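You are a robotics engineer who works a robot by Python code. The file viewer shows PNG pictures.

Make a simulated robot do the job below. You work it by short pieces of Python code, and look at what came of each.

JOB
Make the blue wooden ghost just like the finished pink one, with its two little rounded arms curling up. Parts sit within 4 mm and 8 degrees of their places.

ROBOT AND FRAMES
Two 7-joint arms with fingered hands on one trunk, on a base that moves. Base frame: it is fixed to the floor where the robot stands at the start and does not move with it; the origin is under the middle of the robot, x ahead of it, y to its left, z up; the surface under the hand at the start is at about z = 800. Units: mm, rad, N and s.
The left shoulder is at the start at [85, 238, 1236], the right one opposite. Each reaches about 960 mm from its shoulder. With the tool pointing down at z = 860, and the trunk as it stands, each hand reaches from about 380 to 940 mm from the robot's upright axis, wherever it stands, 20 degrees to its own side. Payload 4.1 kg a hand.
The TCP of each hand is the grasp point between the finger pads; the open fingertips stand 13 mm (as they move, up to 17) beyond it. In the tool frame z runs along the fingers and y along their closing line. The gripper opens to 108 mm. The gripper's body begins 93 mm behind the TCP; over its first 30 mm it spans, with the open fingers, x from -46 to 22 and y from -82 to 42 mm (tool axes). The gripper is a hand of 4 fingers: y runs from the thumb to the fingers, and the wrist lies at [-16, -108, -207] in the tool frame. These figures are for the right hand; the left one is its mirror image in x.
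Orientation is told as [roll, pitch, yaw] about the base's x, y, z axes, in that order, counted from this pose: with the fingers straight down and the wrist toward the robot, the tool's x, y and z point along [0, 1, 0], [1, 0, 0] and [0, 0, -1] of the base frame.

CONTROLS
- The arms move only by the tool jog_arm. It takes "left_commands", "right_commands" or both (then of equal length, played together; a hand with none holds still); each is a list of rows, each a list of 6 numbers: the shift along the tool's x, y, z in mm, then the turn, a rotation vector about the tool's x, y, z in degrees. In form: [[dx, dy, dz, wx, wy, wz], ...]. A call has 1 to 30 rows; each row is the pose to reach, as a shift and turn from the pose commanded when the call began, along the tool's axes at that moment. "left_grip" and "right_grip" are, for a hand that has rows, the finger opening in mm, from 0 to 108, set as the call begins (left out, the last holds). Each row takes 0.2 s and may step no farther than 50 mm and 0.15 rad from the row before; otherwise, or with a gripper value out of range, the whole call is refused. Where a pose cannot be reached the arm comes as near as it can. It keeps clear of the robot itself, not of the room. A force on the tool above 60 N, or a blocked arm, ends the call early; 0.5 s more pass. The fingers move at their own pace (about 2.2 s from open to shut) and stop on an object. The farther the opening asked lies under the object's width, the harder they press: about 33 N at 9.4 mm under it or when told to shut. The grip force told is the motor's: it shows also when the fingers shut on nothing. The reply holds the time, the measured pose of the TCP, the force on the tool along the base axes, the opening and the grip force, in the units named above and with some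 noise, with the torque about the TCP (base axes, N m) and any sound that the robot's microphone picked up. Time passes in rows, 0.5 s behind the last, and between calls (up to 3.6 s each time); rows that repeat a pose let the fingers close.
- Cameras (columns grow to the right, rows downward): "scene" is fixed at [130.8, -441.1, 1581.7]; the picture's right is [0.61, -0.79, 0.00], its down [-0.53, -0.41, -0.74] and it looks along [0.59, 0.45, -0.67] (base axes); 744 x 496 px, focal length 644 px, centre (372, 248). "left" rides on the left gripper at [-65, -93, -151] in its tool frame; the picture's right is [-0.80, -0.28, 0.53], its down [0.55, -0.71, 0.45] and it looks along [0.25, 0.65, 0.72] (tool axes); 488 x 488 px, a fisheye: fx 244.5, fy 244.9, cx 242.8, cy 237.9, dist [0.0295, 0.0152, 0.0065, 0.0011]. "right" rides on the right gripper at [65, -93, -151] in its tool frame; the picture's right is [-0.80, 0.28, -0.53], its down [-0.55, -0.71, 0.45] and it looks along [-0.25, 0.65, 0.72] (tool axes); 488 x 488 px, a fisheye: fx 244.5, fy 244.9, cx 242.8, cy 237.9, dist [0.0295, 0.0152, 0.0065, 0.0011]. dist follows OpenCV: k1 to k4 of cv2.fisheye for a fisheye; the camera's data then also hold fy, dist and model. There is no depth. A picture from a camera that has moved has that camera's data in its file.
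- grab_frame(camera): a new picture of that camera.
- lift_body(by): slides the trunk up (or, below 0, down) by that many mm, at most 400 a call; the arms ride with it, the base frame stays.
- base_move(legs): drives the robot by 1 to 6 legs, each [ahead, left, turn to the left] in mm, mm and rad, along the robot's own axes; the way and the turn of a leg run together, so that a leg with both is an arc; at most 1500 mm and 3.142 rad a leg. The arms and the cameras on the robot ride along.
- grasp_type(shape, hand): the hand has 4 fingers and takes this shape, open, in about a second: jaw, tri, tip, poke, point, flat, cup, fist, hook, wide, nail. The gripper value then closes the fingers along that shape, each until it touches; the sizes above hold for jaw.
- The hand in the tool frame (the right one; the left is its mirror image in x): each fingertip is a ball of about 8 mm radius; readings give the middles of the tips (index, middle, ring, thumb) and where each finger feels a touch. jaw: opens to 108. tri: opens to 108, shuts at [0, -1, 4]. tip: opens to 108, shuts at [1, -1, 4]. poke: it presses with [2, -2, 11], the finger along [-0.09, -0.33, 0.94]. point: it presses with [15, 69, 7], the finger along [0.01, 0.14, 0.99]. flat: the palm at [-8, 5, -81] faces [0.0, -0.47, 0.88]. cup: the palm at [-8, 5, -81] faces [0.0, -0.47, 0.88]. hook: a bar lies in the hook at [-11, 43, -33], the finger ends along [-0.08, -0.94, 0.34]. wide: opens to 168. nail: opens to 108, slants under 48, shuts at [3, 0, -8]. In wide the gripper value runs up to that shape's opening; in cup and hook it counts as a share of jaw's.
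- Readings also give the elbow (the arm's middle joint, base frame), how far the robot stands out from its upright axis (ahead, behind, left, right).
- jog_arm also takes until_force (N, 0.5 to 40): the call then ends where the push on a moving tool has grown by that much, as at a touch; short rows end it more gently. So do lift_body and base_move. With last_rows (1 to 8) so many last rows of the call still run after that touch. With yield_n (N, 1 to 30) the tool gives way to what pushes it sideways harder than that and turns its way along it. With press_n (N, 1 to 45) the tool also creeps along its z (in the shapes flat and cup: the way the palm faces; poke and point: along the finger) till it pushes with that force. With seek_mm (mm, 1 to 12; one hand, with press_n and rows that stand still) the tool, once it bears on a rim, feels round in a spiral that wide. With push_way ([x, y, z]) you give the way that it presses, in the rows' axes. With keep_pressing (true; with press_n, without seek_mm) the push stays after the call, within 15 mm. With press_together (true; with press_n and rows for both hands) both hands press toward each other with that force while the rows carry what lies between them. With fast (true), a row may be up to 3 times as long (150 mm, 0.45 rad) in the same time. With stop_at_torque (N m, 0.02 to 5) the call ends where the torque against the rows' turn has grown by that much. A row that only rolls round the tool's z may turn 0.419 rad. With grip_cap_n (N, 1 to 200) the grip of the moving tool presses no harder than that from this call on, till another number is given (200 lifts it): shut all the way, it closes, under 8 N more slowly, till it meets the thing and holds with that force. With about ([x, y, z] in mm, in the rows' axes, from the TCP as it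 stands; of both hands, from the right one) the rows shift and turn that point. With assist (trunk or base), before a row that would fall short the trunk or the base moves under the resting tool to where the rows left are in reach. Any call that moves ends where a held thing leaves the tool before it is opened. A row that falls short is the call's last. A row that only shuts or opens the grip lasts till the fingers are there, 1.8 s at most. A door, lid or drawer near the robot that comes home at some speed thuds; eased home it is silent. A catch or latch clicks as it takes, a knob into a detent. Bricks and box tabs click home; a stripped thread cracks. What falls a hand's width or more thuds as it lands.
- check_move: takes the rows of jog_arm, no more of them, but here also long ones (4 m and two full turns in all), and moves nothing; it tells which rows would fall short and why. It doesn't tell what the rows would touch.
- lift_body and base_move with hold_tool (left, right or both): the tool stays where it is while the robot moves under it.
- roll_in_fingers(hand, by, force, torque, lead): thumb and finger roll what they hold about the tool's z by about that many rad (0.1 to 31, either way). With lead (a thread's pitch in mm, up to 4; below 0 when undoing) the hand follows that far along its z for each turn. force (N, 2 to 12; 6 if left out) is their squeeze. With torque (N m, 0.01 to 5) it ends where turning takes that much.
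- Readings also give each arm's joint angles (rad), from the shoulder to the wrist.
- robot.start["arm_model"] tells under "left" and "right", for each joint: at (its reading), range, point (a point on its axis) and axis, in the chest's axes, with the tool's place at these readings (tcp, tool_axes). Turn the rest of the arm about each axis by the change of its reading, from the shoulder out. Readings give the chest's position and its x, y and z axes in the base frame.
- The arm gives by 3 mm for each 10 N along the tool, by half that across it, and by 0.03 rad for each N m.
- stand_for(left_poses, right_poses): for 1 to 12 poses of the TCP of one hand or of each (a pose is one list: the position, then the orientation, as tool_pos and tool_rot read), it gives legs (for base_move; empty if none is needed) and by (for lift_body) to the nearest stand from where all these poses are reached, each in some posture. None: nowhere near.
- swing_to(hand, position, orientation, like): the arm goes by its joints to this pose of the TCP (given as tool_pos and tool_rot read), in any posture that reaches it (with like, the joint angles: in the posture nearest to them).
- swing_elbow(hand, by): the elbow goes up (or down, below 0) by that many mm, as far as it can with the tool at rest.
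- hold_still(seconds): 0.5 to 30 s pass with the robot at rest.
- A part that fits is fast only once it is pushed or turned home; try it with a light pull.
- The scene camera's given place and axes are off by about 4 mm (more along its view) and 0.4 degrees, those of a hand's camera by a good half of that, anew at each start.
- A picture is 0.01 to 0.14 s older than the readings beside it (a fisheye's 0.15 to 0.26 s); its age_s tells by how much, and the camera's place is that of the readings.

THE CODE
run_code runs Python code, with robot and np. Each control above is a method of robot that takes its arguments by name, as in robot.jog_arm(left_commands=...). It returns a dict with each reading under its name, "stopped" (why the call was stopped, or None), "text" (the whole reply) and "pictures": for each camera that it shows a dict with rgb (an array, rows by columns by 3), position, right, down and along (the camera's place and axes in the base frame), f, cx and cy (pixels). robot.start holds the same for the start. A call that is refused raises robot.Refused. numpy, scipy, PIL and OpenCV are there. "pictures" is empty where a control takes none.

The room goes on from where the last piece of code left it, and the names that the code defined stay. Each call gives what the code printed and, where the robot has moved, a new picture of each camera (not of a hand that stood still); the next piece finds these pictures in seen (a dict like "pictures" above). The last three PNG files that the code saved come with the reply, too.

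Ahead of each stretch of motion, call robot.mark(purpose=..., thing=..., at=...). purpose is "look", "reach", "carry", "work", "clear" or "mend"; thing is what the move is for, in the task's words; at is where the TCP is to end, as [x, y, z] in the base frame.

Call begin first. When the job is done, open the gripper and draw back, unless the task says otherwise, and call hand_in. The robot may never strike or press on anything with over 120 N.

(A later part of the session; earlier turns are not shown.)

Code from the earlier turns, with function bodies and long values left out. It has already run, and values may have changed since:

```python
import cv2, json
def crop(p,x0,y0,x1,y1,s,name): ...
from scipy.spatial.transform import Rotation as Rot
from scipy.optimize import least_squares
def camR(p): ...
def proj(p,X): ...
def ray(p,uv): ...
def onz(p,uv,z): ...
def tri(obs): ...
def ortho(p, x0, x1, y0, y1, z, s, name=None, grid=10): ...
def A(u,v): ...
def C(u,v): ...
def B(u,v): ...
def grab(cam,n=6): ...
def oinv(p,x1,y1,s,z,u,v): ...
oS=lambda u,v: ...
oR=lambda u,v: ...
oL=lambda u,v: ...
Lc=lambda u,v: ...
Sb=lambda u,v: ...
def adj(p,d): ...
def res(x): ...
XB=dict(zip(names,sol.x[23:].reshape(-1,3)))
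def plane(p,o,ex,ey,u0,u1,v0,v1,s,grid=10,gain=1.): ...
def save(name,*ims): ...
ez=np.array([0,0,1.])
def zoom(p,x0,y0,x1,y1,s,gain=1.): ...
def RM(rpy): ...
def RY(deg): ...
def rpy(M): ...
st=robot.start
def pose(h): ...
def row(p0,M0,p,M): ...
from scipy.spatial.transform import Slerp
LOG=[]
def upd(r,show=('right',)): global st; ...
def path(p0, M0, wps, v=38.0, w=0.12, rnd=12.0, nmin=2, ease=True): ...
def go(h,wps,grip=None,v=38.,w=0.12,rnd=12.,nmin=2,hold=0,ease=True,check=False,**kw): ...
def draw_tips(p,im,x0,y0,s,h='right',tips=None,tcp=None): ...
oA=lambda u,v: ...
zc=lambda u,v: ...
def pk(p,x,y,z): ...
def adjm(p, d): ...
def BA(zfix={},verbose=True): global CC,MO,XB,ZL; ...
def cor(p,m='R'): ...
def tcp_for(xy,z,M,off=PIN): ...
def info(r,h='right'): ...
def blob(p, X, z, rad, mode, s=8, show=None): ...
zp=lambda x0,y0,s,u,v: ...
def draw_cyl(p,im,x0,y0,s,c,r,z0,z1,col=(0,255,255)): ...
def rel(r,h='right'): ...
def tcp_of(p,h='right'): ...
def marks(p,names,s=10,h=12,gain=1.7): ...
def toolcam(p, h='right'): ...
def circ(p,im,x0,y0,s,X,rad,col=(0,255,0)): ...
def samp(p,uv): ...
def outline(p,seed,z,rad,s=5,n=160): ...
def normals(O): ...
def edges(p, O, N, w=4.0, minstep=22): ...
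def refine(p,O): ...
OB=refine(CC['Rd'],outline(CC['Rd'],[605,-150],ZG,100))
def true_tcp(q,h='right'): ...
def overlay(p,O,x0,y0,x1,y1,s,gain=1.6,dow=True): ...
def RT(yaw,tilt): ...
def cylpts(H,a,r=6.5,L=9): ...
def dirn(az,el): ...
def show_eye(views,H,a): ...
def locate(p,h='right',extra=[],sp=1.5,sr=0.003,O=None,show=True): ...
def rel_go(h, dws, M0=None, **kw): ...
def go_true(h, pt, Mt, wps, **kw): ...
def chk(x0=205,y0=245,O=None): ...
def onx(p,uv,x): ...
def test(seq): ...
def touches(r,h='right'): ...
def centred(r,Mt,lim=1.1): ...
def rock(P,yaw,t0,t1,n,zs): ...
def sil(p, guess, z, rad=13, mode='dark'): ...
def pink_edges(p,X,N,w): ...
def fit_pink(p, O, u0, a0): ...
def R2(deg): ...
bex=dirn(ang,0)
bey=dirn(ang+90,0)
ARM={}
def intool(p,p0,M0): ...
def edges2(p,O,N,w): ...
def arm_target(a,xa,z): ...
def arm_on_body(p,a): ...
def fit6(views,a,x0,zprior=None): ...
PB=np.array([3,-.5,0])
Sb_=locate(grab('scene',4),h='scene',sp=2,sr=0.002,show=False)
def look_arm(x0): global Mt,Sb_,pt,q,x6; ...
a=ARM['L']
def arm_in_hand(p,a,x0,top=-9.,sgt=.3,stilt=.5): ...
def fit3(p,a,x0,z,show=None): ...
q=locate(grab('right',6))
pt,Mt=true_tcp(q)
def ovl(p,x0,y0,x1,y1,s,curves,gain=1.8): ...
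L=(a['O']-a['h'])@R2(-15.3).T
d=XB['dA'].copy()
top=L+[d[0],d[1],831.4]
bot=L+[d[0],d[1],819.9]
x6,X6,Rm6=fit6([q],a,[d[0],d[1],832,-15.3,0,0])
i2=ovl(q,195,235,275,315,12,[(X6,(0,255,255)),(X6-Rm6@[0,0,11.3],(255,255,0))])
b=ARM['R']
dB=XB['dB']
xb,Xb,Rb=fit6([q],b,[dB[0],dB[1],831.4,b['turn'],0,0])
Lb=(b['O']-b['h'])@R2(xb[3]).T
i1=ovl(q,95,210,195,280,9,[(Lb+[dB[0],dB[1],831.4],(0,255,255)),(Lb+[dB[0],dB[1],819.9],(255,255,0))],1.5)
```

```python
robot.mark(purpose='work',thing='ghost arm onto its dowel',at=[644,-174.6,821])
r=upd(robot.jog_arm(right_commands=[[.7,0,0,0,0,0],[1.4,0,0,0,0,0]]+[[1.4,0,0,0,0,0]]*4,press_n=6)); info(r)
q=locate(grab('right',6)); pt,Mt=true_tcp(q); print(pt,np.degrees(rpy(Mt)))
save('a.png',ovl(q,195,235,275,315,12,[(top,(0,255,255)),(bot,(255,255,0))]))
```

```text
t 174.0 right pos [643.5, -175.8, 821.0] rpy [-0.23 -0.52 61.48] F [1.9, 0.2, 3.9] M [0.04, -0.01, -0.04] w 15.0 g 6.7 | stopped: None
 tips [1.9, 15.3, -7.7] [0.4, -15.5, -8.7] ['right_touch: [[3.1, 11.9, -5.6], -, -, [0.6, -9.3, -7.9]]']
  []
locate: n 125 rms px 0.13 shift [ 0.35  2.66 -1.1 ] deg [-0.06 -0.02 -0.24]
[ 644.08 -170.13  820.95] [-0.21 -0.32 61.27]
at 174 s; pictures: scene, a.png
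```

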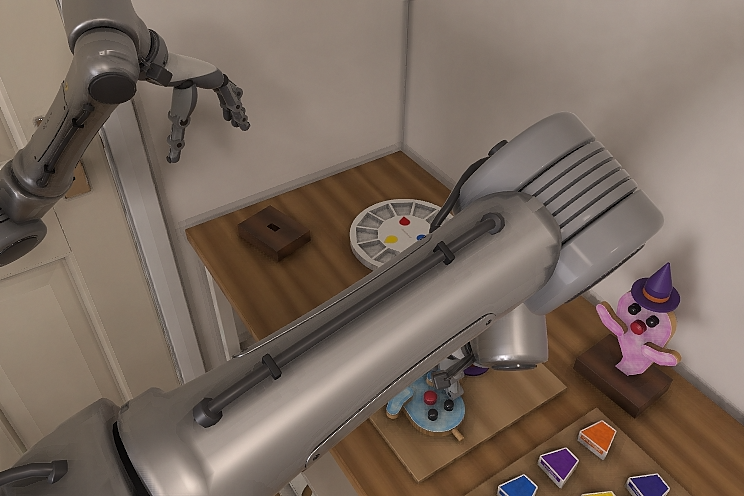

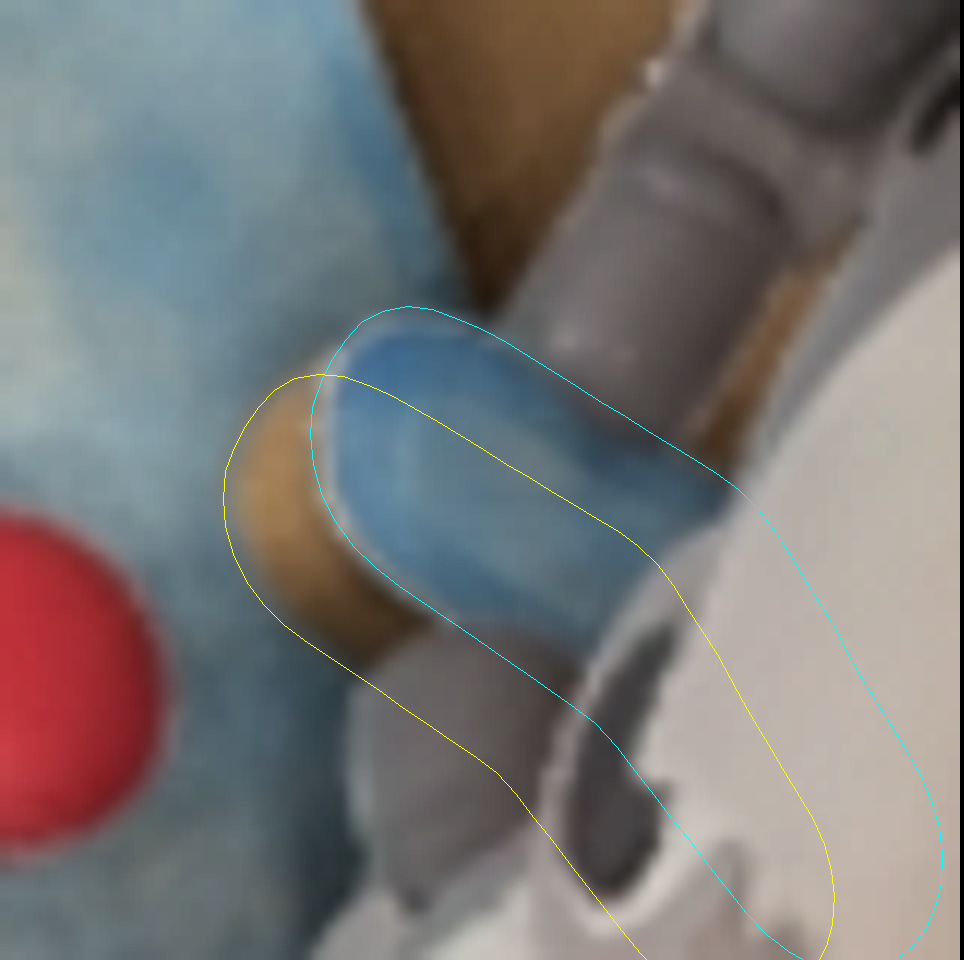

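```python
robot.mark(purpose='work',thing='ghost arm onto its dowel',at=[643,-175,821.5])
rows=[[.3*k,0,0,0,-2*k,0] for k in range(1,5)]; rows+=[rows[-1]]*3
r=upd(robot.jog_arm(right_commands=rows,press_n=8,about=[2,0,2])); info(r)
q=locate(grab('right',6)); pt,Mt=true_tcp(q); print(pt,np.degrees(rpy(Mt)))
save('a.png',ovl(q,195,235,275,315,12,[(top,(0,255,255)),(bot,(255,255,0))]))
```

```text
t 175.9 right pos [643.6, -173.4, 819.9] rpy [-7.96 -0.34 61.25] F [1.2, -1.0, 8.7] M [0.09, 0.02, 0.03] w 15.8 g 6.6 | stopped: None
 tips [1.9, 15.3, -7.7] [1.1, -16.1, -8.3] ['right_touch: [[4.1, 11.2, -3.6], -, -, [2.1, -10.0, -6.8]]']
  []
locate: n 125 rms px 0.14 shift [ 0.66  3.17 -0.19] deg [-0.11 -0.02  0.05]
[ 644.13 -169.47  821.34] [-7.97 -0.34 61.39]
at 176 s; pictures: scene, right, a.png
```

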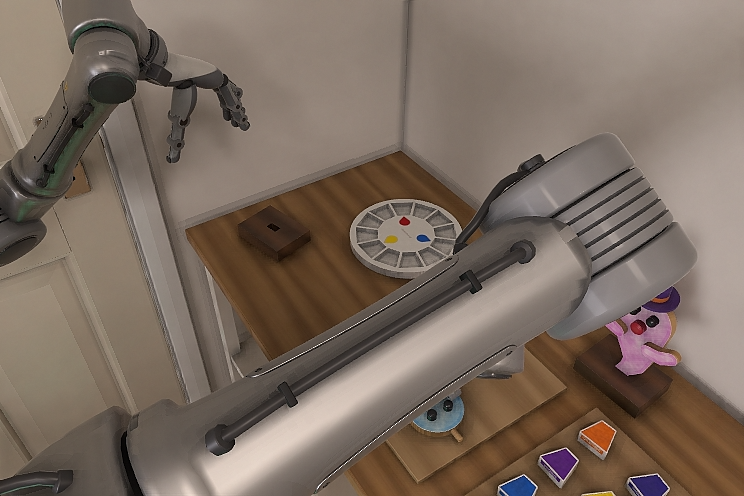

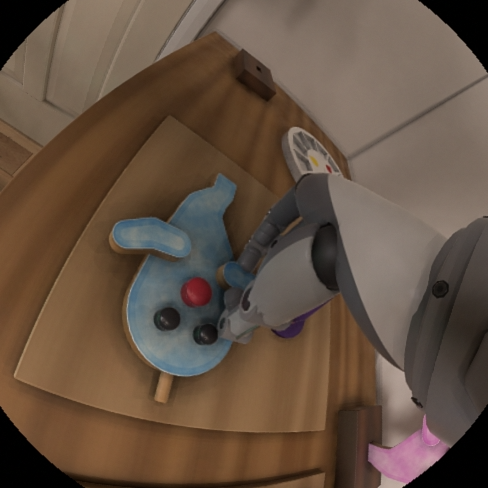

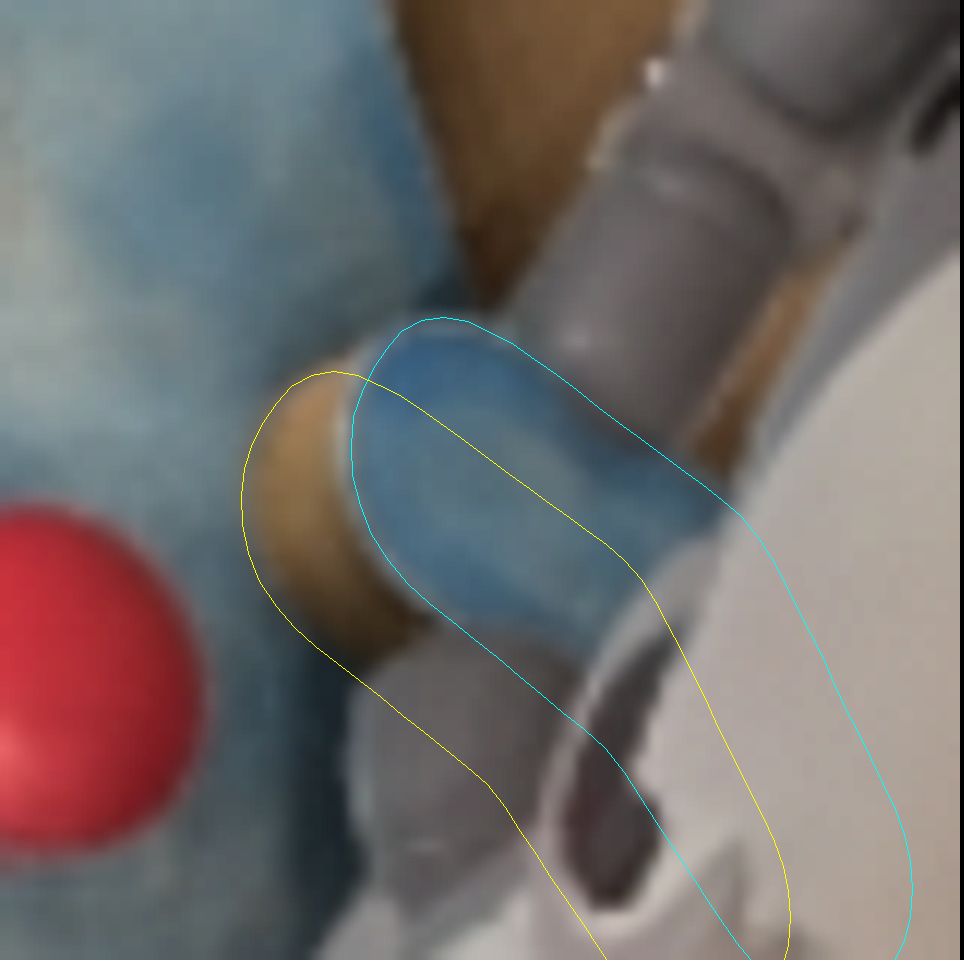

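```python
rows=[[0,0,0,0,0,0]]*5
r=upd(robot.jog_arm(right_commands=rows,press_n=13,grip_cap_n=10)); info(r)
q=locate(grab('right',6)); pt,Mt=true_tcp(q); print(pt,np.degrees(rpy(Mt)))
save('a.png',ovl(q,195,235,275,315,12,[(top,(0,255,255)),(bot,(255,255,0))]))
```

```text
t 177.4 right pos [644.7, -173.7, 821.4] rpy [-7.96 -0.46 61.19] F [1.1, -1.8, 13.1] M [0.12, 0.07, 0.02] w 17.5 g 9.6 | stopped: None
 tips [3.4, 14.8, -9.1] [1.3, -14.8, -9.3] ['right_touch: [[3.7, 10.7, -6.2], -, -, [2.3, -10.0, -6.9]]']
  []
locate: n 125 rms px 0.15 shift [0.51 1.65 0.19] deg [-0.15 -0.02  0.2 ]
[ 644.88 -169.42  820.81] [-7.95 -0.36 61.35]
at 177 s; pictures: scene, a.png
```

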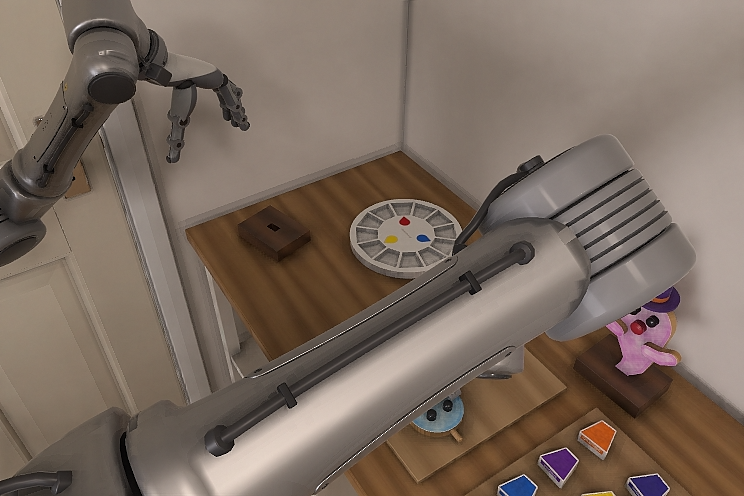

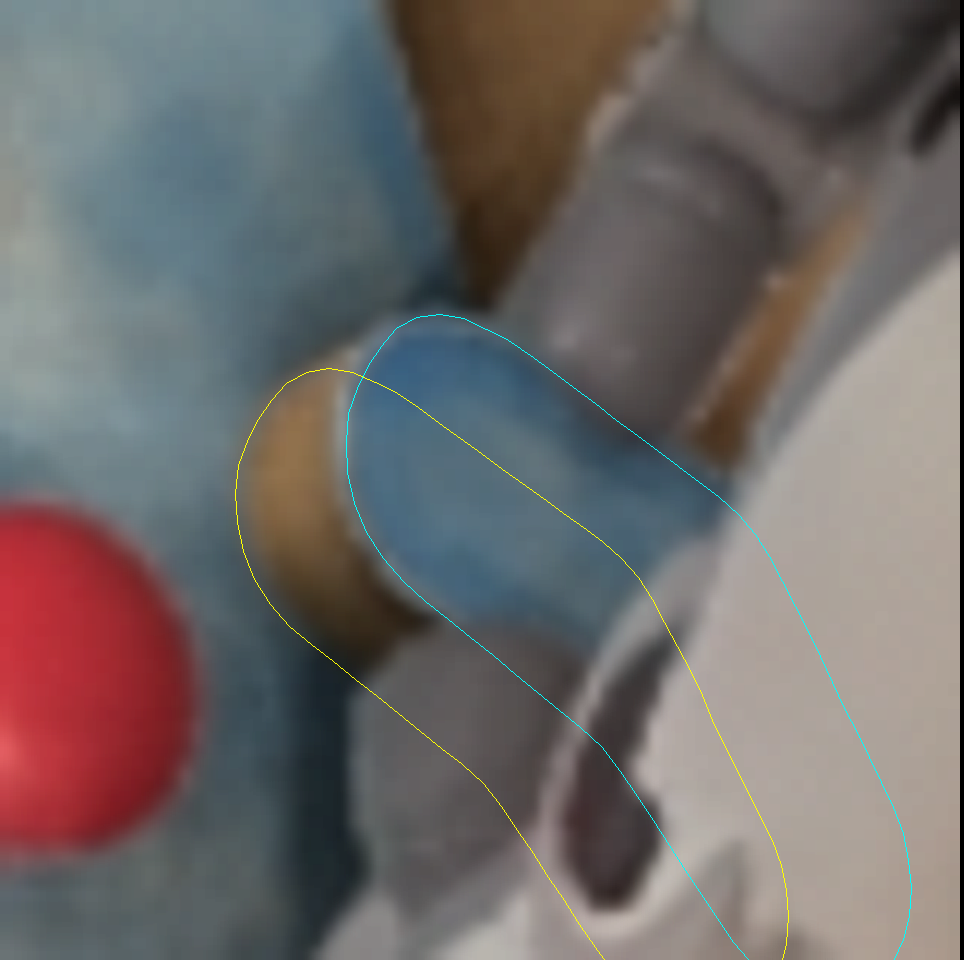

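```python
for i,r in enumerate(LOG):
    if r['t']>120 or 'heard' in r['text']: print(i,r['t'],r['right_tool_pos'],np.degrees(r['right_tool_rot']).round(1),'F',r['right_wrist_force'],'w',r['right_gripper_width'],'g',r['right_grasp_force'],r.get('heard'),(r['stopped'] or '')[:40])
print(LOG[-1]['text'][-700:])
```

```text
16 32.0 [584.9, -202.6, 830.3] [ 0.1 -0.4  9.7] F [0.2, -1.3, 14.7] w 0.0 g 14.6 snap 
52 110.2 [611.8, -208.8, 830.7] [-0.1 -0.3 41.9] F [-0.4, 0.1, 15.2] w 0.0 g 10.3 snap 
58 121.6 [604.5, -186.8, 840.7] [  0.4  -0.1 -16.6] F [0.5, -0.8, -0.1] w 15.1 g 4.9 None 
59 124.2 [605.8, -184.4, 821.1] [  0.3  -0.1 -16.6] F [0.0, -1.4, 1.9] w 15.5 g 4.9 None stopped in row 10 (right hand): the forc
60 126.2 [604.5, -184.0, 833.6] [  0.3  -0.1 -16.6] F [-0.7, -0.1, 0.3] w 20.2 g 0.1 None 
61 128.2 [604.0, -183.7, 831.3] [  0.4  -0.2 -16.6] F [0.7, -0.7, 2.0] w 0.0 g 10.0 snap 
62 129.8 [602.9, -183.9, 830.5] [  0.7  -0.3 -16.7] F [0.2, -0.8, 15.8] w 0.0 g 9.7 None 
63 134.0 [690.3, -257.3, 833.5] [ 0.4  0.6 68.9] F [0.2, -0.1, -0.5] w 29.6 g 0.1 None 
64 135.1 [692.2, -257.0, 810.8] [-0.3  0.1 69.3] F [-0.3, -0.1, 0.1] w 29.6 g 0.0 None 
65 136.2 [692.2, -257.6, 808.6] [-0.4  0.  69.3] F [0.0, 0.6, 4.3] w 30.0 g 0.1 None 
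66 136.9 [692.2, -260.1, 809.5] [-0.4 -0.1 69.3] F [0.5, 1.3, 4.1] w 29.9 g 0.1 None 
67 139.5 [691.0, -259.0, 807.1] [-0.4  0.  69.2] F [0.2, -0.3, 3.1] w 17.4 g 6.0 None 
68 140.5 [690.0, -258.9, 823.6] [-0.4  0.1 69.3] F [-0.3, -0.1, 0.0] w 17.3 g 6.3 None 
69 142.7 [585.9, -152.6, 840.8] [ 0.1 -0.2 77.1] F [-0.4, 0.8, -0.7] w 17.3 g 5.3 None 
70 145.1 [587.2, -152.1, 823.0] [ 0.  0. 77.] F [0.4, -0.1, 1.6] w 17.3 g 5.9 None stopped in row 10 (right hand): the forc
71 146.3 [587.4, -151.8, 822.0] [ 0.1  0.3 77.1] F [-0.9, 0.4, 5.3] w 17.3 g 5.9 None 
72 148.1 [592.4, -153.3, 836.8] [ 0.  -0.2 77.2] F [-0.6, -0.5, 0.8] w 24.4 g 0.1 None 
73 149.0 [586.0, -151.7, 843.2] [-0.2  0.2 77.6] F [-0.8, 0.7, 0.1] w 24.4 g 0.1 None 
74 150.9 [585.5, -151.4, 840.3] [-0.2  0.2 77.6] F [0.3, -0.1, 0.0] w 0.0 g 8.1 None 
75 152.4 [589.6, -153.3, 835.0] [-0.2  0.2 77.6] F [0.6, 0.1, 1.0] w 0.0 g 8.1 None 
76 153.5 [592.2, -155.3, 832.1] [-0.2  0.2 77.6] F [0.4, -0.2, 0.5] w 0.0 g 8.4 None 
77 154.6 [593.3, -153.1, 831.4] [-0.1  0.2 82.4] F [0.5, -0.3, 0.7] w 0.0 g 8.5 None 
78 156.3 [593.3, -152.4, 828.7] [-0.2 -0.3 85.3] F [-1.2, -0.7, 11.0] w 0.0 g 8.1 snap 
79 159.2 [773.0, -121.5, 833.5] [ 0.   0.6 79.8] F [0.2, 0.5, -0.7] w 28.9 g 0.1 None 
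80 160.2 [772.8, -121.2, 811.5] [ 0.1  0.  79.8] F [0.0, -0.2, 0.3] w 28.9 g 0.0 None 
81 161.8 [774.2, -121.3, 808.6] [ 0.1  0.  79.8] F [0.0, 0.4, 1.4] w 29.4 g 0.0 None stopped in row 5 (right hand): the force
82 164.8 [772.3, -120.8, 808.3] [ 0.1  0.  79.8] F [-0.2, -0.8, 0.8] w 14.5 g 6.8 None 
83 166.4 [774.1, -122.0, 825.8] [ 0.1  0.  79.8] F [-0.3, 0.8, -0.3] w 14.2 g 6.4 None 
84 169.6 [642.7, -173.4, 839.2] [-0.1 -0.2 61.1] F [-0.7, 0.7, 0.6] w 13.8 g 7.0 None 
85 172.3 [645.1, -175.3, 821.9] [-0.2 -0.2 61.7] F [0.2, 0.0, 0.6] w 14.2 g 7.1 None stopped in row 10 (right hand): the forc
86 174.0 [643.5, -175.8, 821.0] [-0.2 -0.5 61.5] F [1.9, 0.2, 3.9] w 15.0 g 6.7 None 
87 175.9 [643.6, -173.4, 819.9] [-8.  -0.3 61.2] F [1.2, -1.0, 8.7] w 15.8 g 6.6 None 
88 177.4 [644.7, -173.7, 821.4] [-8.  -0.5 61.2] F [1.1, -1.8, 13.1] w 17.5 g 9.6 None 
force: [2.19, -1.34, 11.91]
right_moment: [0.12, 0.07, 0.02]
right_gripper_width: 17.5
right_grasp_force: 9.6
right_shape: nail
right_fingertips: [[3.4, 14.8, -9.1], [-9.1, -1.5, -63.2], [-27.1, -4.8, -70.7], [1.3, -14.8, -9.3]]
right_touch: [[3.7, 10.7, -6.2], -, -, [2.3, -10.0, -6.9]]
right_joint angles: [1.7, 0.742, -2.327, 1.524, -2.531, -0.077, -2.037]
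right_elbow: [446.9, -359.5, 1320.3]
right joints allow a turn about the tool's z of: [6.283, -0.873]
trunk travel left (down, up): [-739.0, 201.0]
robot x, y, heading: [3.2, 1.2, 0.001]
stands out: [712.0, 289.0, 470.0, 441.0]
chest position: [4.8, 0.4, 1232.7]
chest axes: [[1.0, 0.0, -0.0034], [0.0, 1.0, -0.0003], [0.0034, 0.0003, 1.0]]
at 177 s; pictures: none, as the robot has not moved
```

```python
robot.mark(purpose='work',thing='ghost arm onto its dowel',at=[637,-170,841])
p0,M0=pose('right'); M1=RY(61.3)
seq=[([0,0,2.5],0),([0,0,5],0),([0,0,9],.05),([-1,.3,16],.35),([-4,1.5,22.5],.75),([-6.5,2.5,25],1)]
sl=Slerp([0,1],Rot.from_matrix([M0,M1]))
rows=[row(p0,M0,p0+np.array(d),sl(f).as_matrix()) for d,f in seq]
r=upd(robot.jog_arm(right_commands=rows,right_grip=25)); info(r)
look_arm([633.1,-165.5,832,-15.3,5,0])
```

```text
t 179.1 right pos [636.4, -171.9, 839.2] rpy [-0.06  0.46 61.48] F [0.4, -0.3, -0.6] M [-0.02, -0.01, 0.01] w 25.9 g 0.0 | stopped: None
 tips [1.4, 20.4, -8.1] [-0.2, -20.0, -8.9] []
  []
locate: n 124 rms px 0.13 shift [ 3.95  1.29 -1.16] deg [-0.12 -0.05  0.61]
tcp [ 639.45 -168.36  840.26] pinch [ 636.57 -167.4   840.26]
hole top [ 686.29 -146.32  769.8 ] turn -14.1 droop 27.7 roll -4.3 [np.int64(14), np.int64(9)] hole mouth [ 681.29 -144.51  759.83] tip bottom z 740.8
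at 179 s; pictures: scene, right, a.png
```

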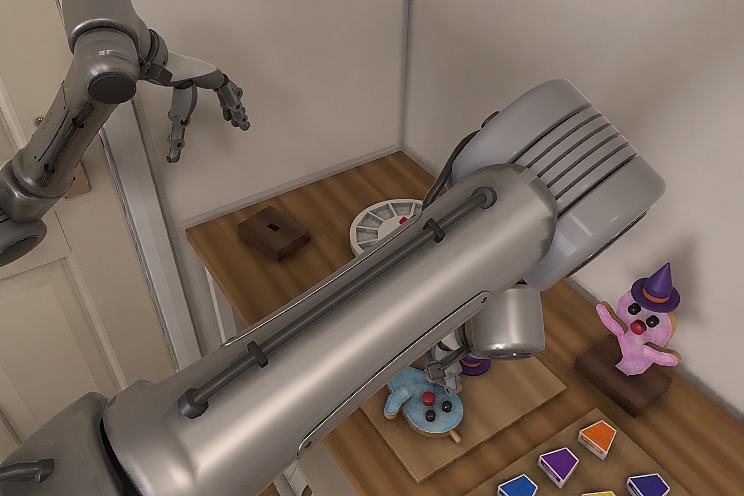

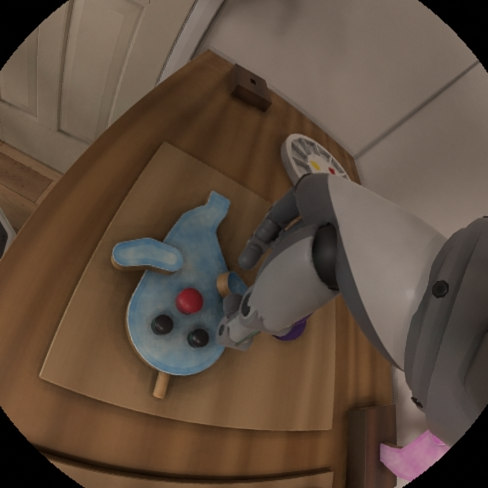

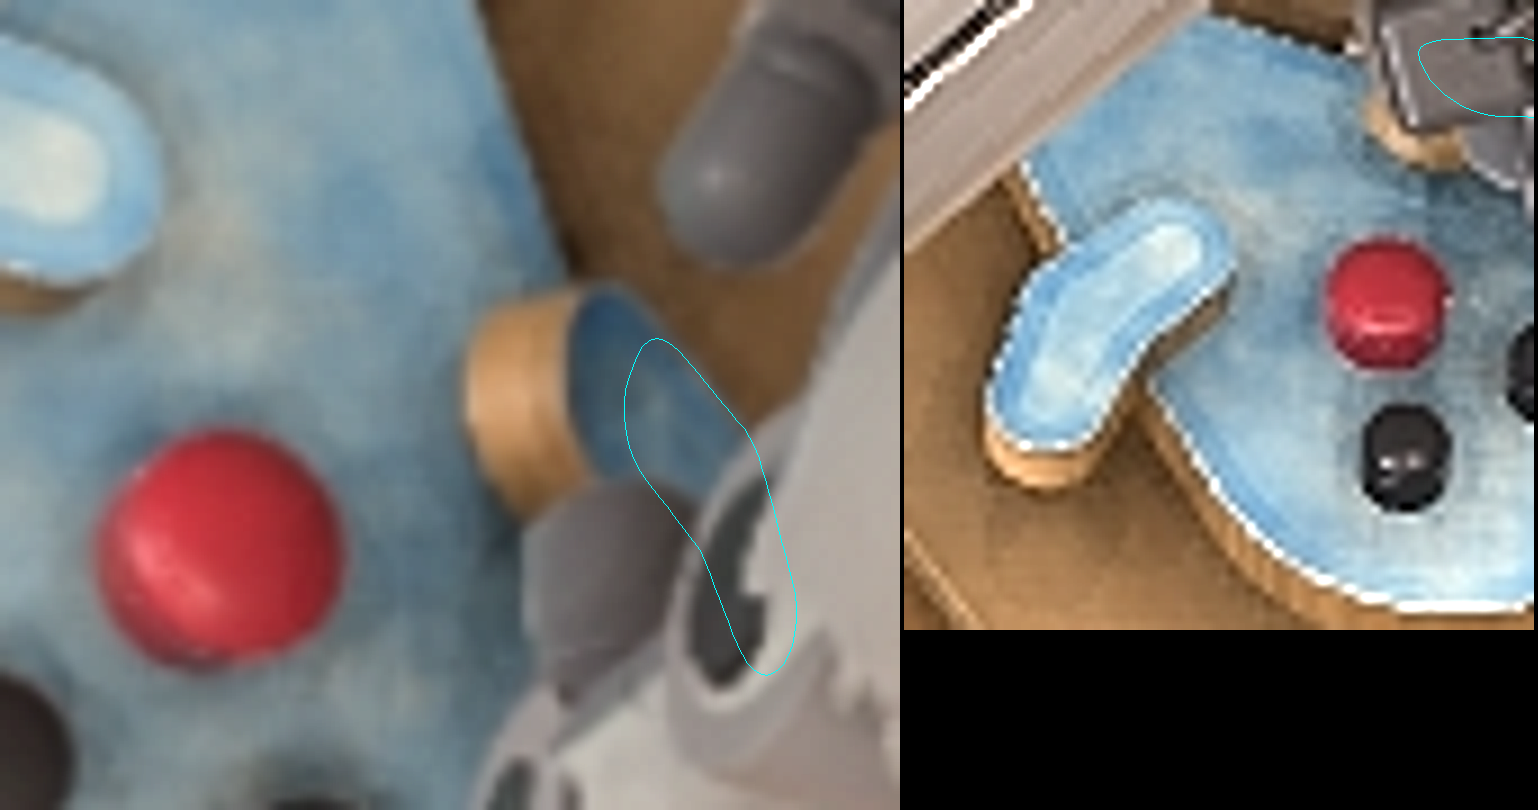

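```python
def armX(x,a=a):
    sd=np.cross(ez,a['seg']); Rm=R2(x[3])@Rot.from_rotvec(np.radians(x[4])*sd).as_matrix()@Rot.from_rotvec(np.radians(x[5])*a['seg']).as_matrix()
    T=(a['O']-a['h'])@Rm.T+x[:3]; return T,T-Rm@[0,0,11.5],Rm
# hand-picked outline points in the 9x zoom
ptop=np.array([zp(165,240,9,*uv) for uv in [(600,283),(578,300),(567,345),(572,410),(592,465),(640,302),(690,358),(735,412)]])
pbot=np.array([zp(165,240,9,*uv) for uv in [(490,308),(467,345),(463,395),(478,455),(510,505)]])
from scipy.spatial import cKDTree
def dens(X,k=10):
    Y=np.vstack([X,X[:1]]); t=np.arange(0,len(X),1/k); return np.stack([np.interp(t,np.arange(len(Y)),Y[:,i]) for i in range(3)],1)
from matplotlib.path import Path as _P
```

```text
Traceback (most recent call last):
  File "code103", line 10, in <module>
    from matplotlib.path import Path as _P
ModuleNotFoundError: No module named 'matplotlib'
at 179 s; pictures: none, as the robot has not moved
```

```python
OBd=dens(OB,4)
def res(x):
    T,B,Rm=armX(x); n=Rm@ez
    r1=cKDTree(proj(q,dens(T))).query(ptop)[0]/.4; r2=cKDTree(proj(q,dens(B))).query(pbot)[0]/.4
    # body edge points under the arm
    loc=(OBd-x[:3])@Rm; poly=(a['O']-a['h'])[:,:2].astype(np.float32)
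    ins=np.array([cv2.pointPolygonTest(poly,(float(u),float(v)),False)>0 for u,v in loc[:,:2]])
    gap=-(loc[ins,2].max()+11.5) if ins.any() else 0
    return np.r_[r1,r2,(B[:,2].min()-807.7)/.3,gap/.3,x[5]/6]
best=None
for x0 in ([638,-167,834,-15,22,0],[640,-167,835,-20,25,0],[637,-166,833,-10,20,5]):
    s=least_squares(res,x0,diff_step=None,x_scale=[1,1,1,2,2,2]); print(s.x.round(1),round(s.cost,1))
    if best is None or s.cost<best.cost: best=s
xt=best.x; T,B,Rm6=armX(xt); print('mouth',xt[:3]-Rm6@[0,0,11.5],'dowel',XB['dA'],'highest',T[T[:,2].argmax()])
save('a.png',ovl(q,165,240,265,330,9,[(T,(0,255,255)),(B,(255,255,0))]),ovl(Sb_,395,350,475,420,9,[(T,(0,255,255)),(B,(255,255,0))],1.5))
```

```text
[ 639.5 -165.8  835.1  -15.8   25.1   -9.3] 8.2
[ 639.5 -165.9  835.1  -15.4   25.1   -9.1] 8.2
[ 639.6 -165.9  835.   -16.    25.    -9.2] 8.2
mouth [ 634.51 -164.96  824.74] dowel [ 633.12 -165.46  827.01] highest [ 631.31 -163.78  839.27]
at 179 s; pictures: a.png
```

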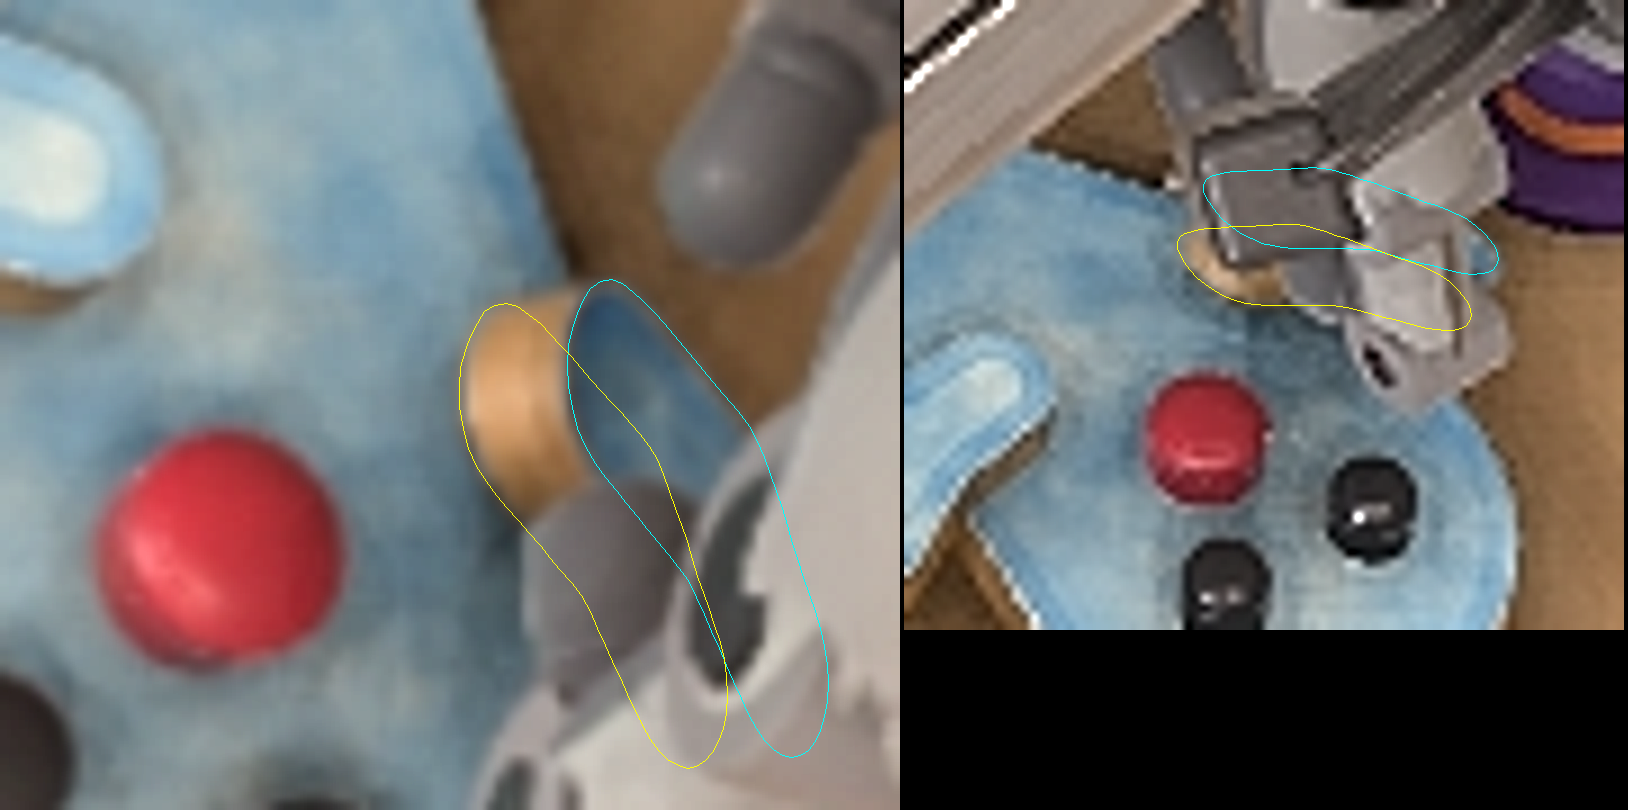

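```python
robot.mark(purpose='work',thing='ghost arm onto its dowel',at=[632,-168,831])
Mn=RY(61.3); print(PB)
tp=lambda x,y,z:(np.array([x,y,z])-Mn@PB,Mn)
r=go_true('right',pt,Mt,[tp(637.2,-165.2,842)],grip=0,grip_cap_n=8,hold=3); info(r)
q=locate(grab('right',5)); pt,Mt=true_tcp(q); print(pt,pt+Mt@PB)
r=go_true('right',pt,Mt,[tp(637.2,-164.8,837.5),tp(634.2,-164.4,835),tp(631.8,-164.2,832)],v=2.2,rnd=1.2); info(r)
q=locate(grab('right',5)); pt,Mt=true_tcp(q); print(pt,pt+Mt@PB)
Sb_=locate(grab('scene',4),h='scene',sp=2,sr=0.002,show=False)
save('a.png',ovl(q,195,235,285,325,9,[(top,(0,255,255)),(bot,(255,255,0))]),ovl(Sb_,405,350,485,420,9,[(top,(0,255,255)),(bot,(255,255,0))],1.5))
```

```text
[ 3.  -0.5  0. ]
t 180.8 right pos [636.5, -170.3, 839.7] rpy [-0.34  0.06 60.96] F [-0.2, -0.8, -0.8] M [0.0, -0.01, 0.02] w 0.0 g 8.0 | stopped: None
 tips [3.3, 4.6, -7.9] [1.5, -7.2, -9.1] []
  []
locate: n 131 rms px 0.13 shift [ 2.97  2.32 -0.15] deg [-0.09 -0.06  0.76]
[ 639.29 -165.98  840.8 ] [ 636.41 -165.    840.79]
t 182.9 right pos [632.7, -168.1, 832.0] rpy [ 0.23 -0.34 60.5 ] F [-0.7, -0.4, 0.0] M [0.01, 0.0, -0.01] w 0.0 g 8.0 | stopped: None
 tips [3.3, 4.6, -7.9] [1.5, -7.2, -9.1] []
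  []
locate: n 127 rms px 0.13 shift [3.05 2.89 1.01] deg [-0.12 -0.08  0.62]
[ 634.93 -164.53  832.5 ] [ 632.06 -163.53  832.51]
at 183 s; pictures: scene, right, a.png
```

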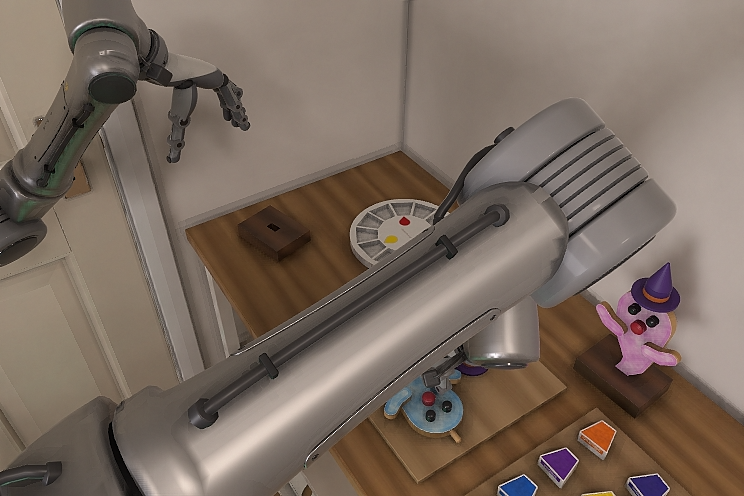

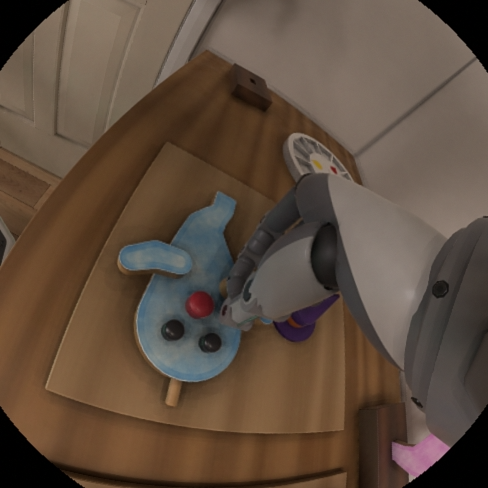

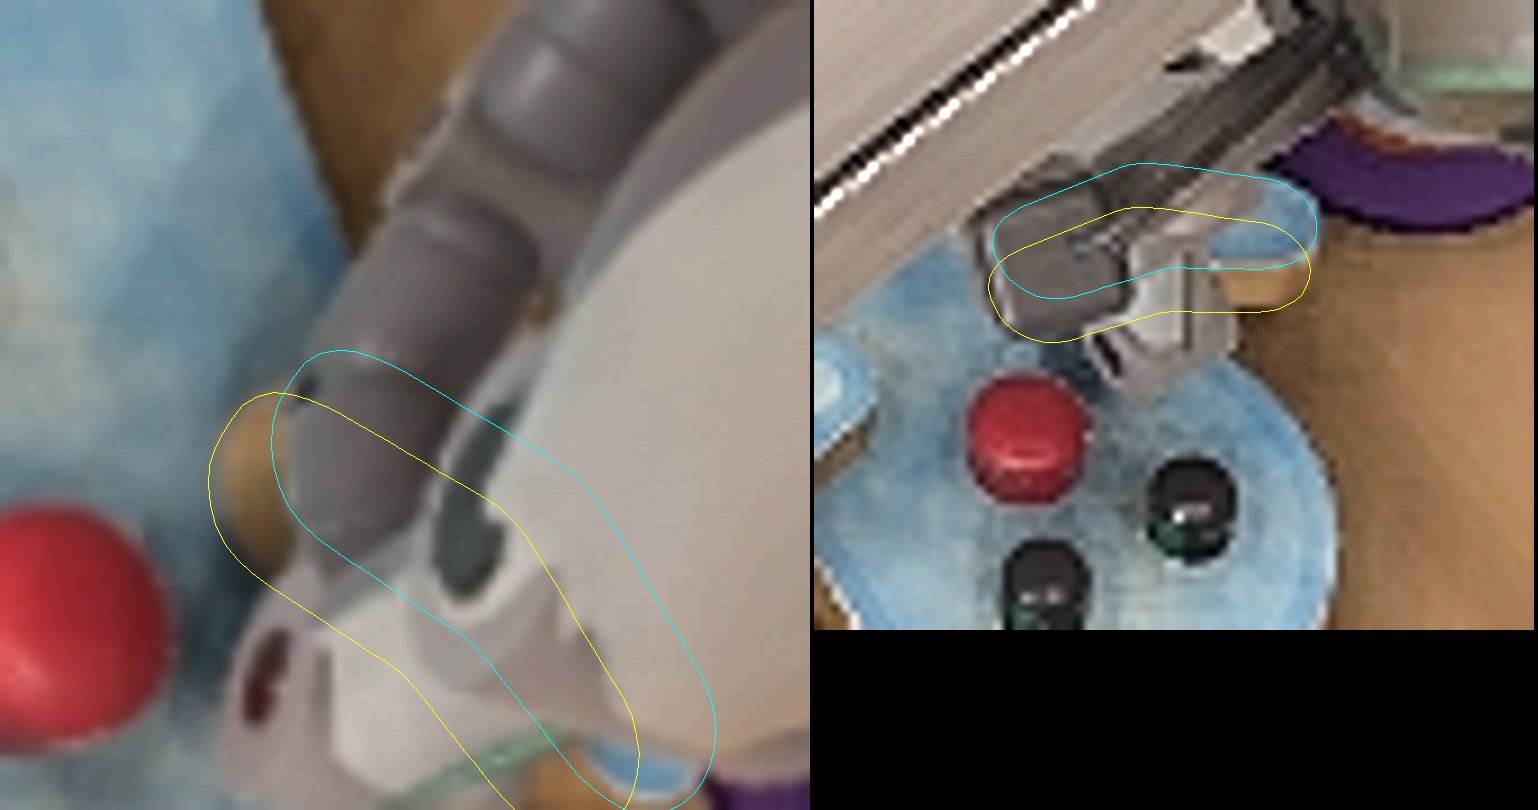

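```python
robot.mark(purpose='work',thing='ghost arm onto its dowel',at=[632,-168,830])
r=upd(robot.jog_arm(right_commands=[[.4,0,0,0,0,0],[.8,0,0,0,0,0]]+[[.8,0,0,0,0,0]]*3,press_n=12)); info(r)
q=locate(grab('right',5)); pt,Mt=true_tcp(q); print(pt,pt+Mt@PB)
Sb_=locate(grab('scene',4),h='scene',sp=2,sr=0.002,show=False)
save('a.png',ovl(q,195,235,285,335,9,[(top,(0,255,255)),(bot,(255,255,0))]),ovl(Sb_,405,350,485,420,9,[(top,(0,255,255)),(bot,(255,255,0))],1.5))
```

```text
t 184.2 right pos [633.5, -168.9, 829.1] rpy [ 0.17 -0.57 60.33] F [2.7, -2.6, 11.1] M [0.04, 0.09, 0.02] w 0.0 g 8.0 | stopped: None
 tips [4.1, 3.9, -9.0] [2.2, -7.7, -10.5] ['heard: snap']
  ['heard: snap']
locate: n 126 rms px 0.12 shift [3.06 2.39 0.52] deg [-0.13 -0.06  0.7 ]
[ 635.8  -164.06  829.55] [ 632.93 -163.05  829.55]
at 184 s; pictures: scene, a.png
```

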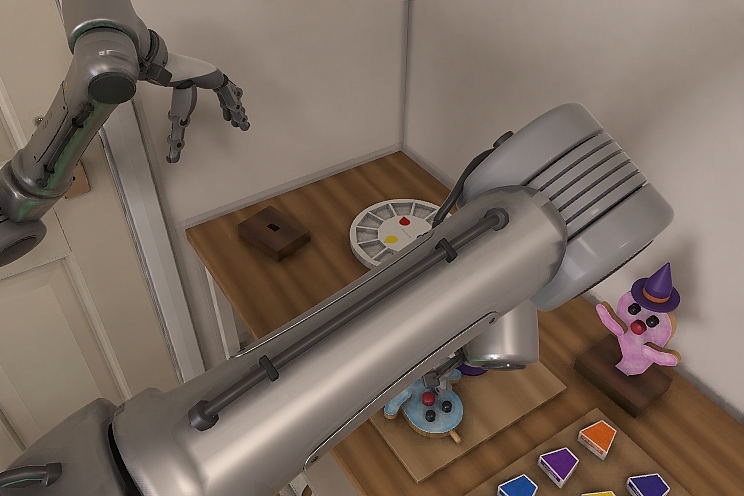

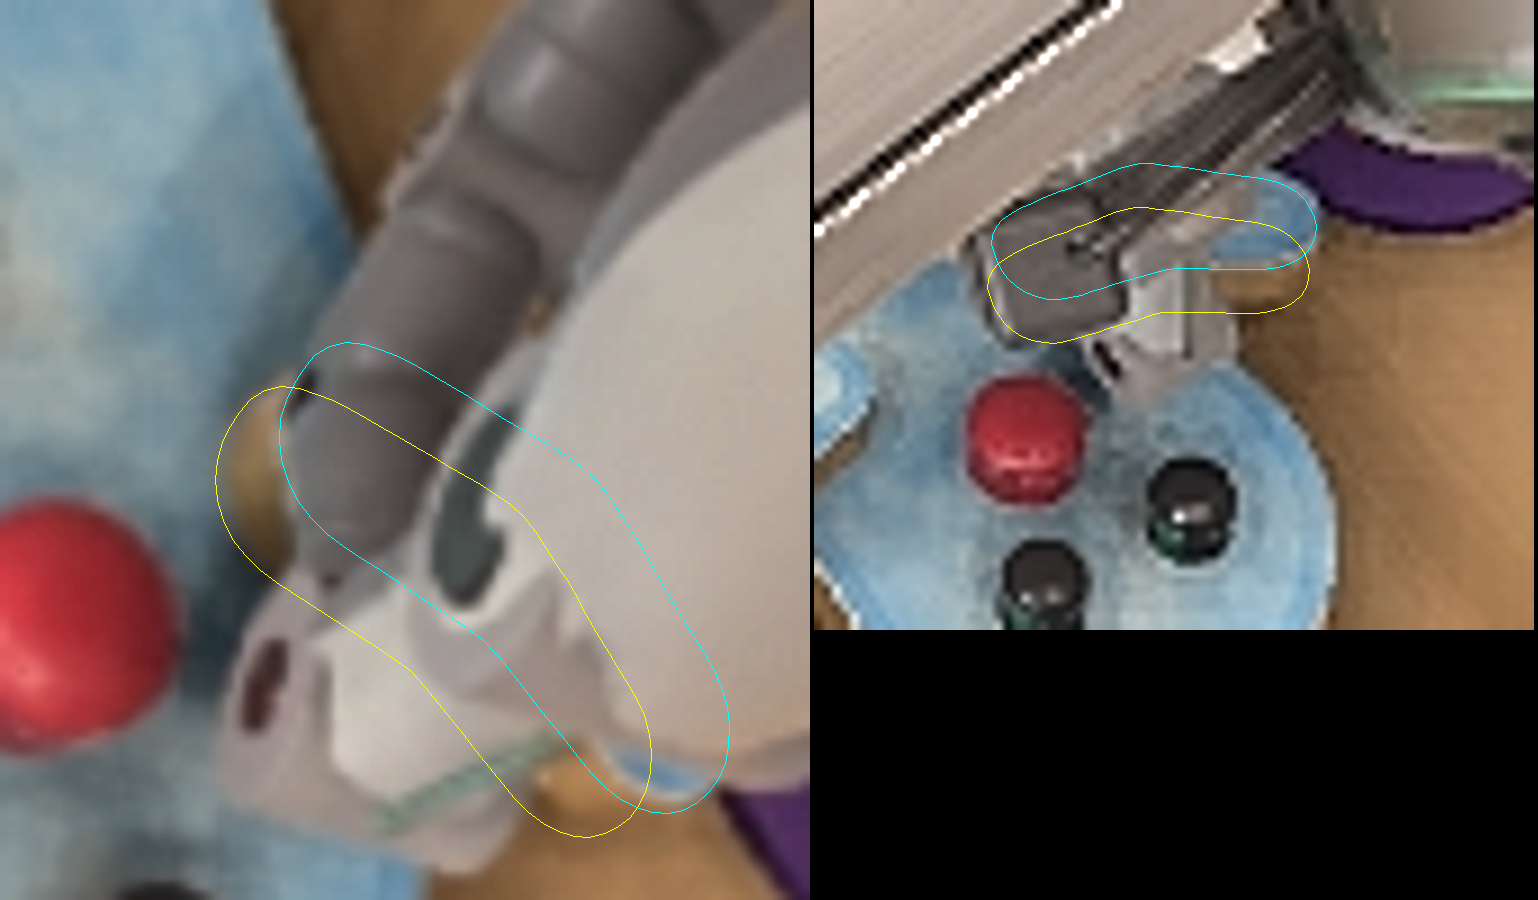

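```python
AM=robot.start['arm_model']
def fk(h,qj,chest=None,full=False):
    m=AM[h]; R=np.eye(3); t=np.zeros(3); P=[]
    for k in range(7):
        ax=np.array(m['axis'][k]); ax=ax/np.linalg.norm(ax); pk=np.array(m['point'][k]); P.append(R@pk+t)
        Rk=Rot.from_rotvec(ax*(qj[k]-m['at'][k])).as_matrix(); t=t+R@(pk-Rk@pk); R=R@Rk
    c=np.array(st['chest position'] if chest is None else chest)
    p=R@np.array(m['tcp'])+t+c; M=R@np.array(m['tool_axes']).T
    return (p,M,np.array(P)+c) if full else (p,M)
p_,M_,P_=fk('right',st['right_joint angles'],full=True); print(p_,pose('right')[0]); print(M_.round(2)); print(pose('right')[1].round(2)); print(P_.round(0),st['right_elbow'])
def ik(h,p,M,q0,wq=1.):
    lo,hi=np.array(AM[h]['range']).T
    f=lambda x:np.r_[fk(h,x)[0]-p,Rot.from_matrix(fk(h,x)[1]@M.T).as_rotvec()*300,wq*(x-q0)]
    s=least_squares(f,np.clip(q0,lo+.011,hi-.011),bounds=(lo+.01,hi-.01)); return s.x,np.linalg.norm(s.fun[:6])
Mup=lambda yaw:Rot.from_euler('z',yaw,degrees=True).as_matrix()@np.array([[0,0,-1],[0,1,0],[1,0,0.]]).T
print(Mup(0),np.linalg.det(Mup(0)))
b0=np.array([644.5,-67.9,0]); print(bex,bey)
pg=b0+135*bey+[0,0,820.5]; Mg=RY(-19.4); pu=np.array([733,252,944.]); 
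rng=np.random.default_rng(0)
for h in('right','left'):
  for nm,(p,M) in dict(grasp=(pg,Mg),stand=(pu,Mup(-4.5))).items():
    lo,hi=np.array(AM[h]['range']).T; out=[]
    for k in range(12):
        x,e=ik(h,p,M,st[h+'_joint angles'] if k==0 else rng.uniform(lo,hi),.3)
        if e<1: out.append((k,x,fk(h,x,full=True)[2][3]))
    print(h,nm)
    for k,x,e in out: print('  ',k,x.round(2),e.round(0))
```

```text
[ 631.76 -165.42  834.92] [ 633.5 -168.9  829.1]
[[-0.87  0.49  0.01]
 [ 0.49  0.87  0.01]
 [-0.    0.01 -1.  ]]
[[-0.87  0.49  0.  ]
 [ 0.49  0.87  0.01]
 [ 0.    0.01 -1.  ]]
[[  70. -163. 1233.]
 [  91. -229. 1258.]
 [ 195. -266. 1289.]
 [ 451. -339. 1336.]
 [ 527. -314. 1261.]
 [ 590. -269. 1041.]
 [ 607. -240.  997.]] [449.3, -343.1, 1336.4]
[[ 0.  0.  1.]
 [ 0.  1.  0.]
 [-1.  0.  0.]] 1.0
[-0.94  0.33  0.  ] [-0.33 -0.94  0.  ]
right grasp
   0 [ 1.69  0.68 -2.23  1.77 -2.33  0.91 -0.88] [ 456. -335. 1318.]
   1 [ 1.55  0.81 -2.3   2.02  0.46 -1.06  2.48] [ 436. -399. 1278.]
   4 [ 0.54  0.68 -0.95  1.97  0.2  -1.58  1.45] [ 286. -440.  983.]
   6 [ 0.52  0.65 -0.55  1.87 -2.85  1.58 -2.08] [ 286. -436.  981.]
   7 [ 0.81  0.85 -0.99  1.84 -2.64  1.45 -1.72] [ 345. -470. 1082.]
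   8 [ 1.42  0.86 -1.83  1.79 -2.41  1.12 -1.19] [ 428. -417. 1248.]
   11 [ 0.67  0.79 -1.14  1.99  0.28 -1.52  1.62] [ 313. -463. 1030.]
right stand
   3 [ 1.66 -0.15 -2.5   1.04 -0.14 -1.06  1.3 ] [ 428.  -52. 1206.]
   6 [ 0.61 -0.32 -0.33  1.13  2.85  0.2   1.84] [283. -85. 947.]
   7 [ 0.82 -0.13 -0.99  0.86 -1.27 -0.48  0.38] [ 345. -123.  980.]
   8 [ 1.69 -0.18 -2.56  1.05 -0.09 -1.06  1.35] [ 424.  -42. 1213.]
   9 [ 0.82 -0.14 -0.98  0.86 -1.28 -0.47  0.37] [ 344. -122.  979.]
left grasp
   0 [ 0.75 -0.11 -0.99  1.34  0.08 -1.35  0.92] [331. 140. 961.]
   1 [ 0.54 -0.39 -0.61  1.25 -0.28 -1.31  0.54] [251.  62. 942.]
   3 [ 1.96 -0.19 -2.43  1.11 -1.6   0.38 -1.45] [ 403.   14. 1301.]
   5 [ 0.54 -0.39 -0.61  1.25 -0.28 -1.31  0.54] [251.  62. 942.]
   9 [ 0.84 -0.04 -1.11  1.37  0.18 -1.34  1.05] [357. 159. 980.]
   11 [ 1.17  0.12 -1.53  1.44  0.49 -1.19  1.47] [ 433.  185. 1081.]
left stand
   4 [ 0.76  0.7  -1.08  1.75  2.57  1.66  0.07] [ 345.  435. 1034.]
   5 [ 1.03  0.73 -1.8   1.58 -0.27 -1.77 -2.43] [ 395.  422. 1100.]
   6 [ 0.22 -0.04 -0.03  1.8   2.05  0.77 -0.66] [186. 222. 866.]
   8 [ 0.26 -0.39  0.38  1.8   2.1   0.35 -1.02] [182. 101. 892.]
   9 [ 1.13  0.72 -1.94  1.6  -0.16 -1.8  -2.33] [ 411.  411. 1126.]
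   10 [ 1.06  0.74 -1.5   1.7   2.85  1.79  0.38] [ 405.  418. 1118.]
at 184 s; pictures: none, as the robot has not moved
```

```python
def test2(h,seq):
    p0,M0=pose(h); r=robot.check_move(**{h+'_commands':[row(p0,M0,p,M) for p,M in seq]}); print(h,r['text'][:900]); return r
Mu=Mup(-4.5); slp=Slerp([0,1],Rot.from_matrix([Mg,Mu]))
mid=[(pg+[0,0,40],Mg)]+[(pg+[0,0,40]+f*(pu+[0,0,45]-pg-[0,0,40])+[0,0,40*np.sin(np.pi*f)],slp(f).as_matrix()) for f in (.25,.5,.75,1)]+[(pu,Mu)]
r=test2('right',[(pose('right')[0]+[0,0,50],pose('right')[1]),(pg+[0,0,60],Mg),(pg,Mg)]+mid)
print({k:v for k,v in r.items() if k not in('text','pictures')}.keys())
r=test2('left',[(pg+[0,0,80],Mg),(pg,Mg)]+mid)
```

```text
right right hand would fall short: row 8, 9 (row 8: the arm would meet the robot's body; short by 60.0 mm and 0.297 rad; another posture of the arm reaches the last pose; with assist the robot looks for a place from which the rows are in reach)
right fingertips at the last pose, as now bent (base frame): [[723.0, 258.0, 934.0], [667.0, 255.0, 947.0], [660.0, 255.0, 966.0], [721.0, 247.0, 936.0]]
dict_keys(['stopped', 'right hand would fall short', 'right fingertips at the last pose, as now bent (base frame)'])
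left left hand would fall short: row 1 (row 1: the arm would meet the other arm; short by 4.0 mm and 0.0 rad; another posture of the arm reaches the last pose; with assist the robot looks for a place from which the rows are in reach)
left fingertips at the last pose, as now bent (base frame): [[740.0, 312.0, 954.0], [741.0, 313.0, 935.0], [737.0, 314.0, 917.0], [729.0, 191.0, 938.0]]
at 184 s; pictures: scene
```

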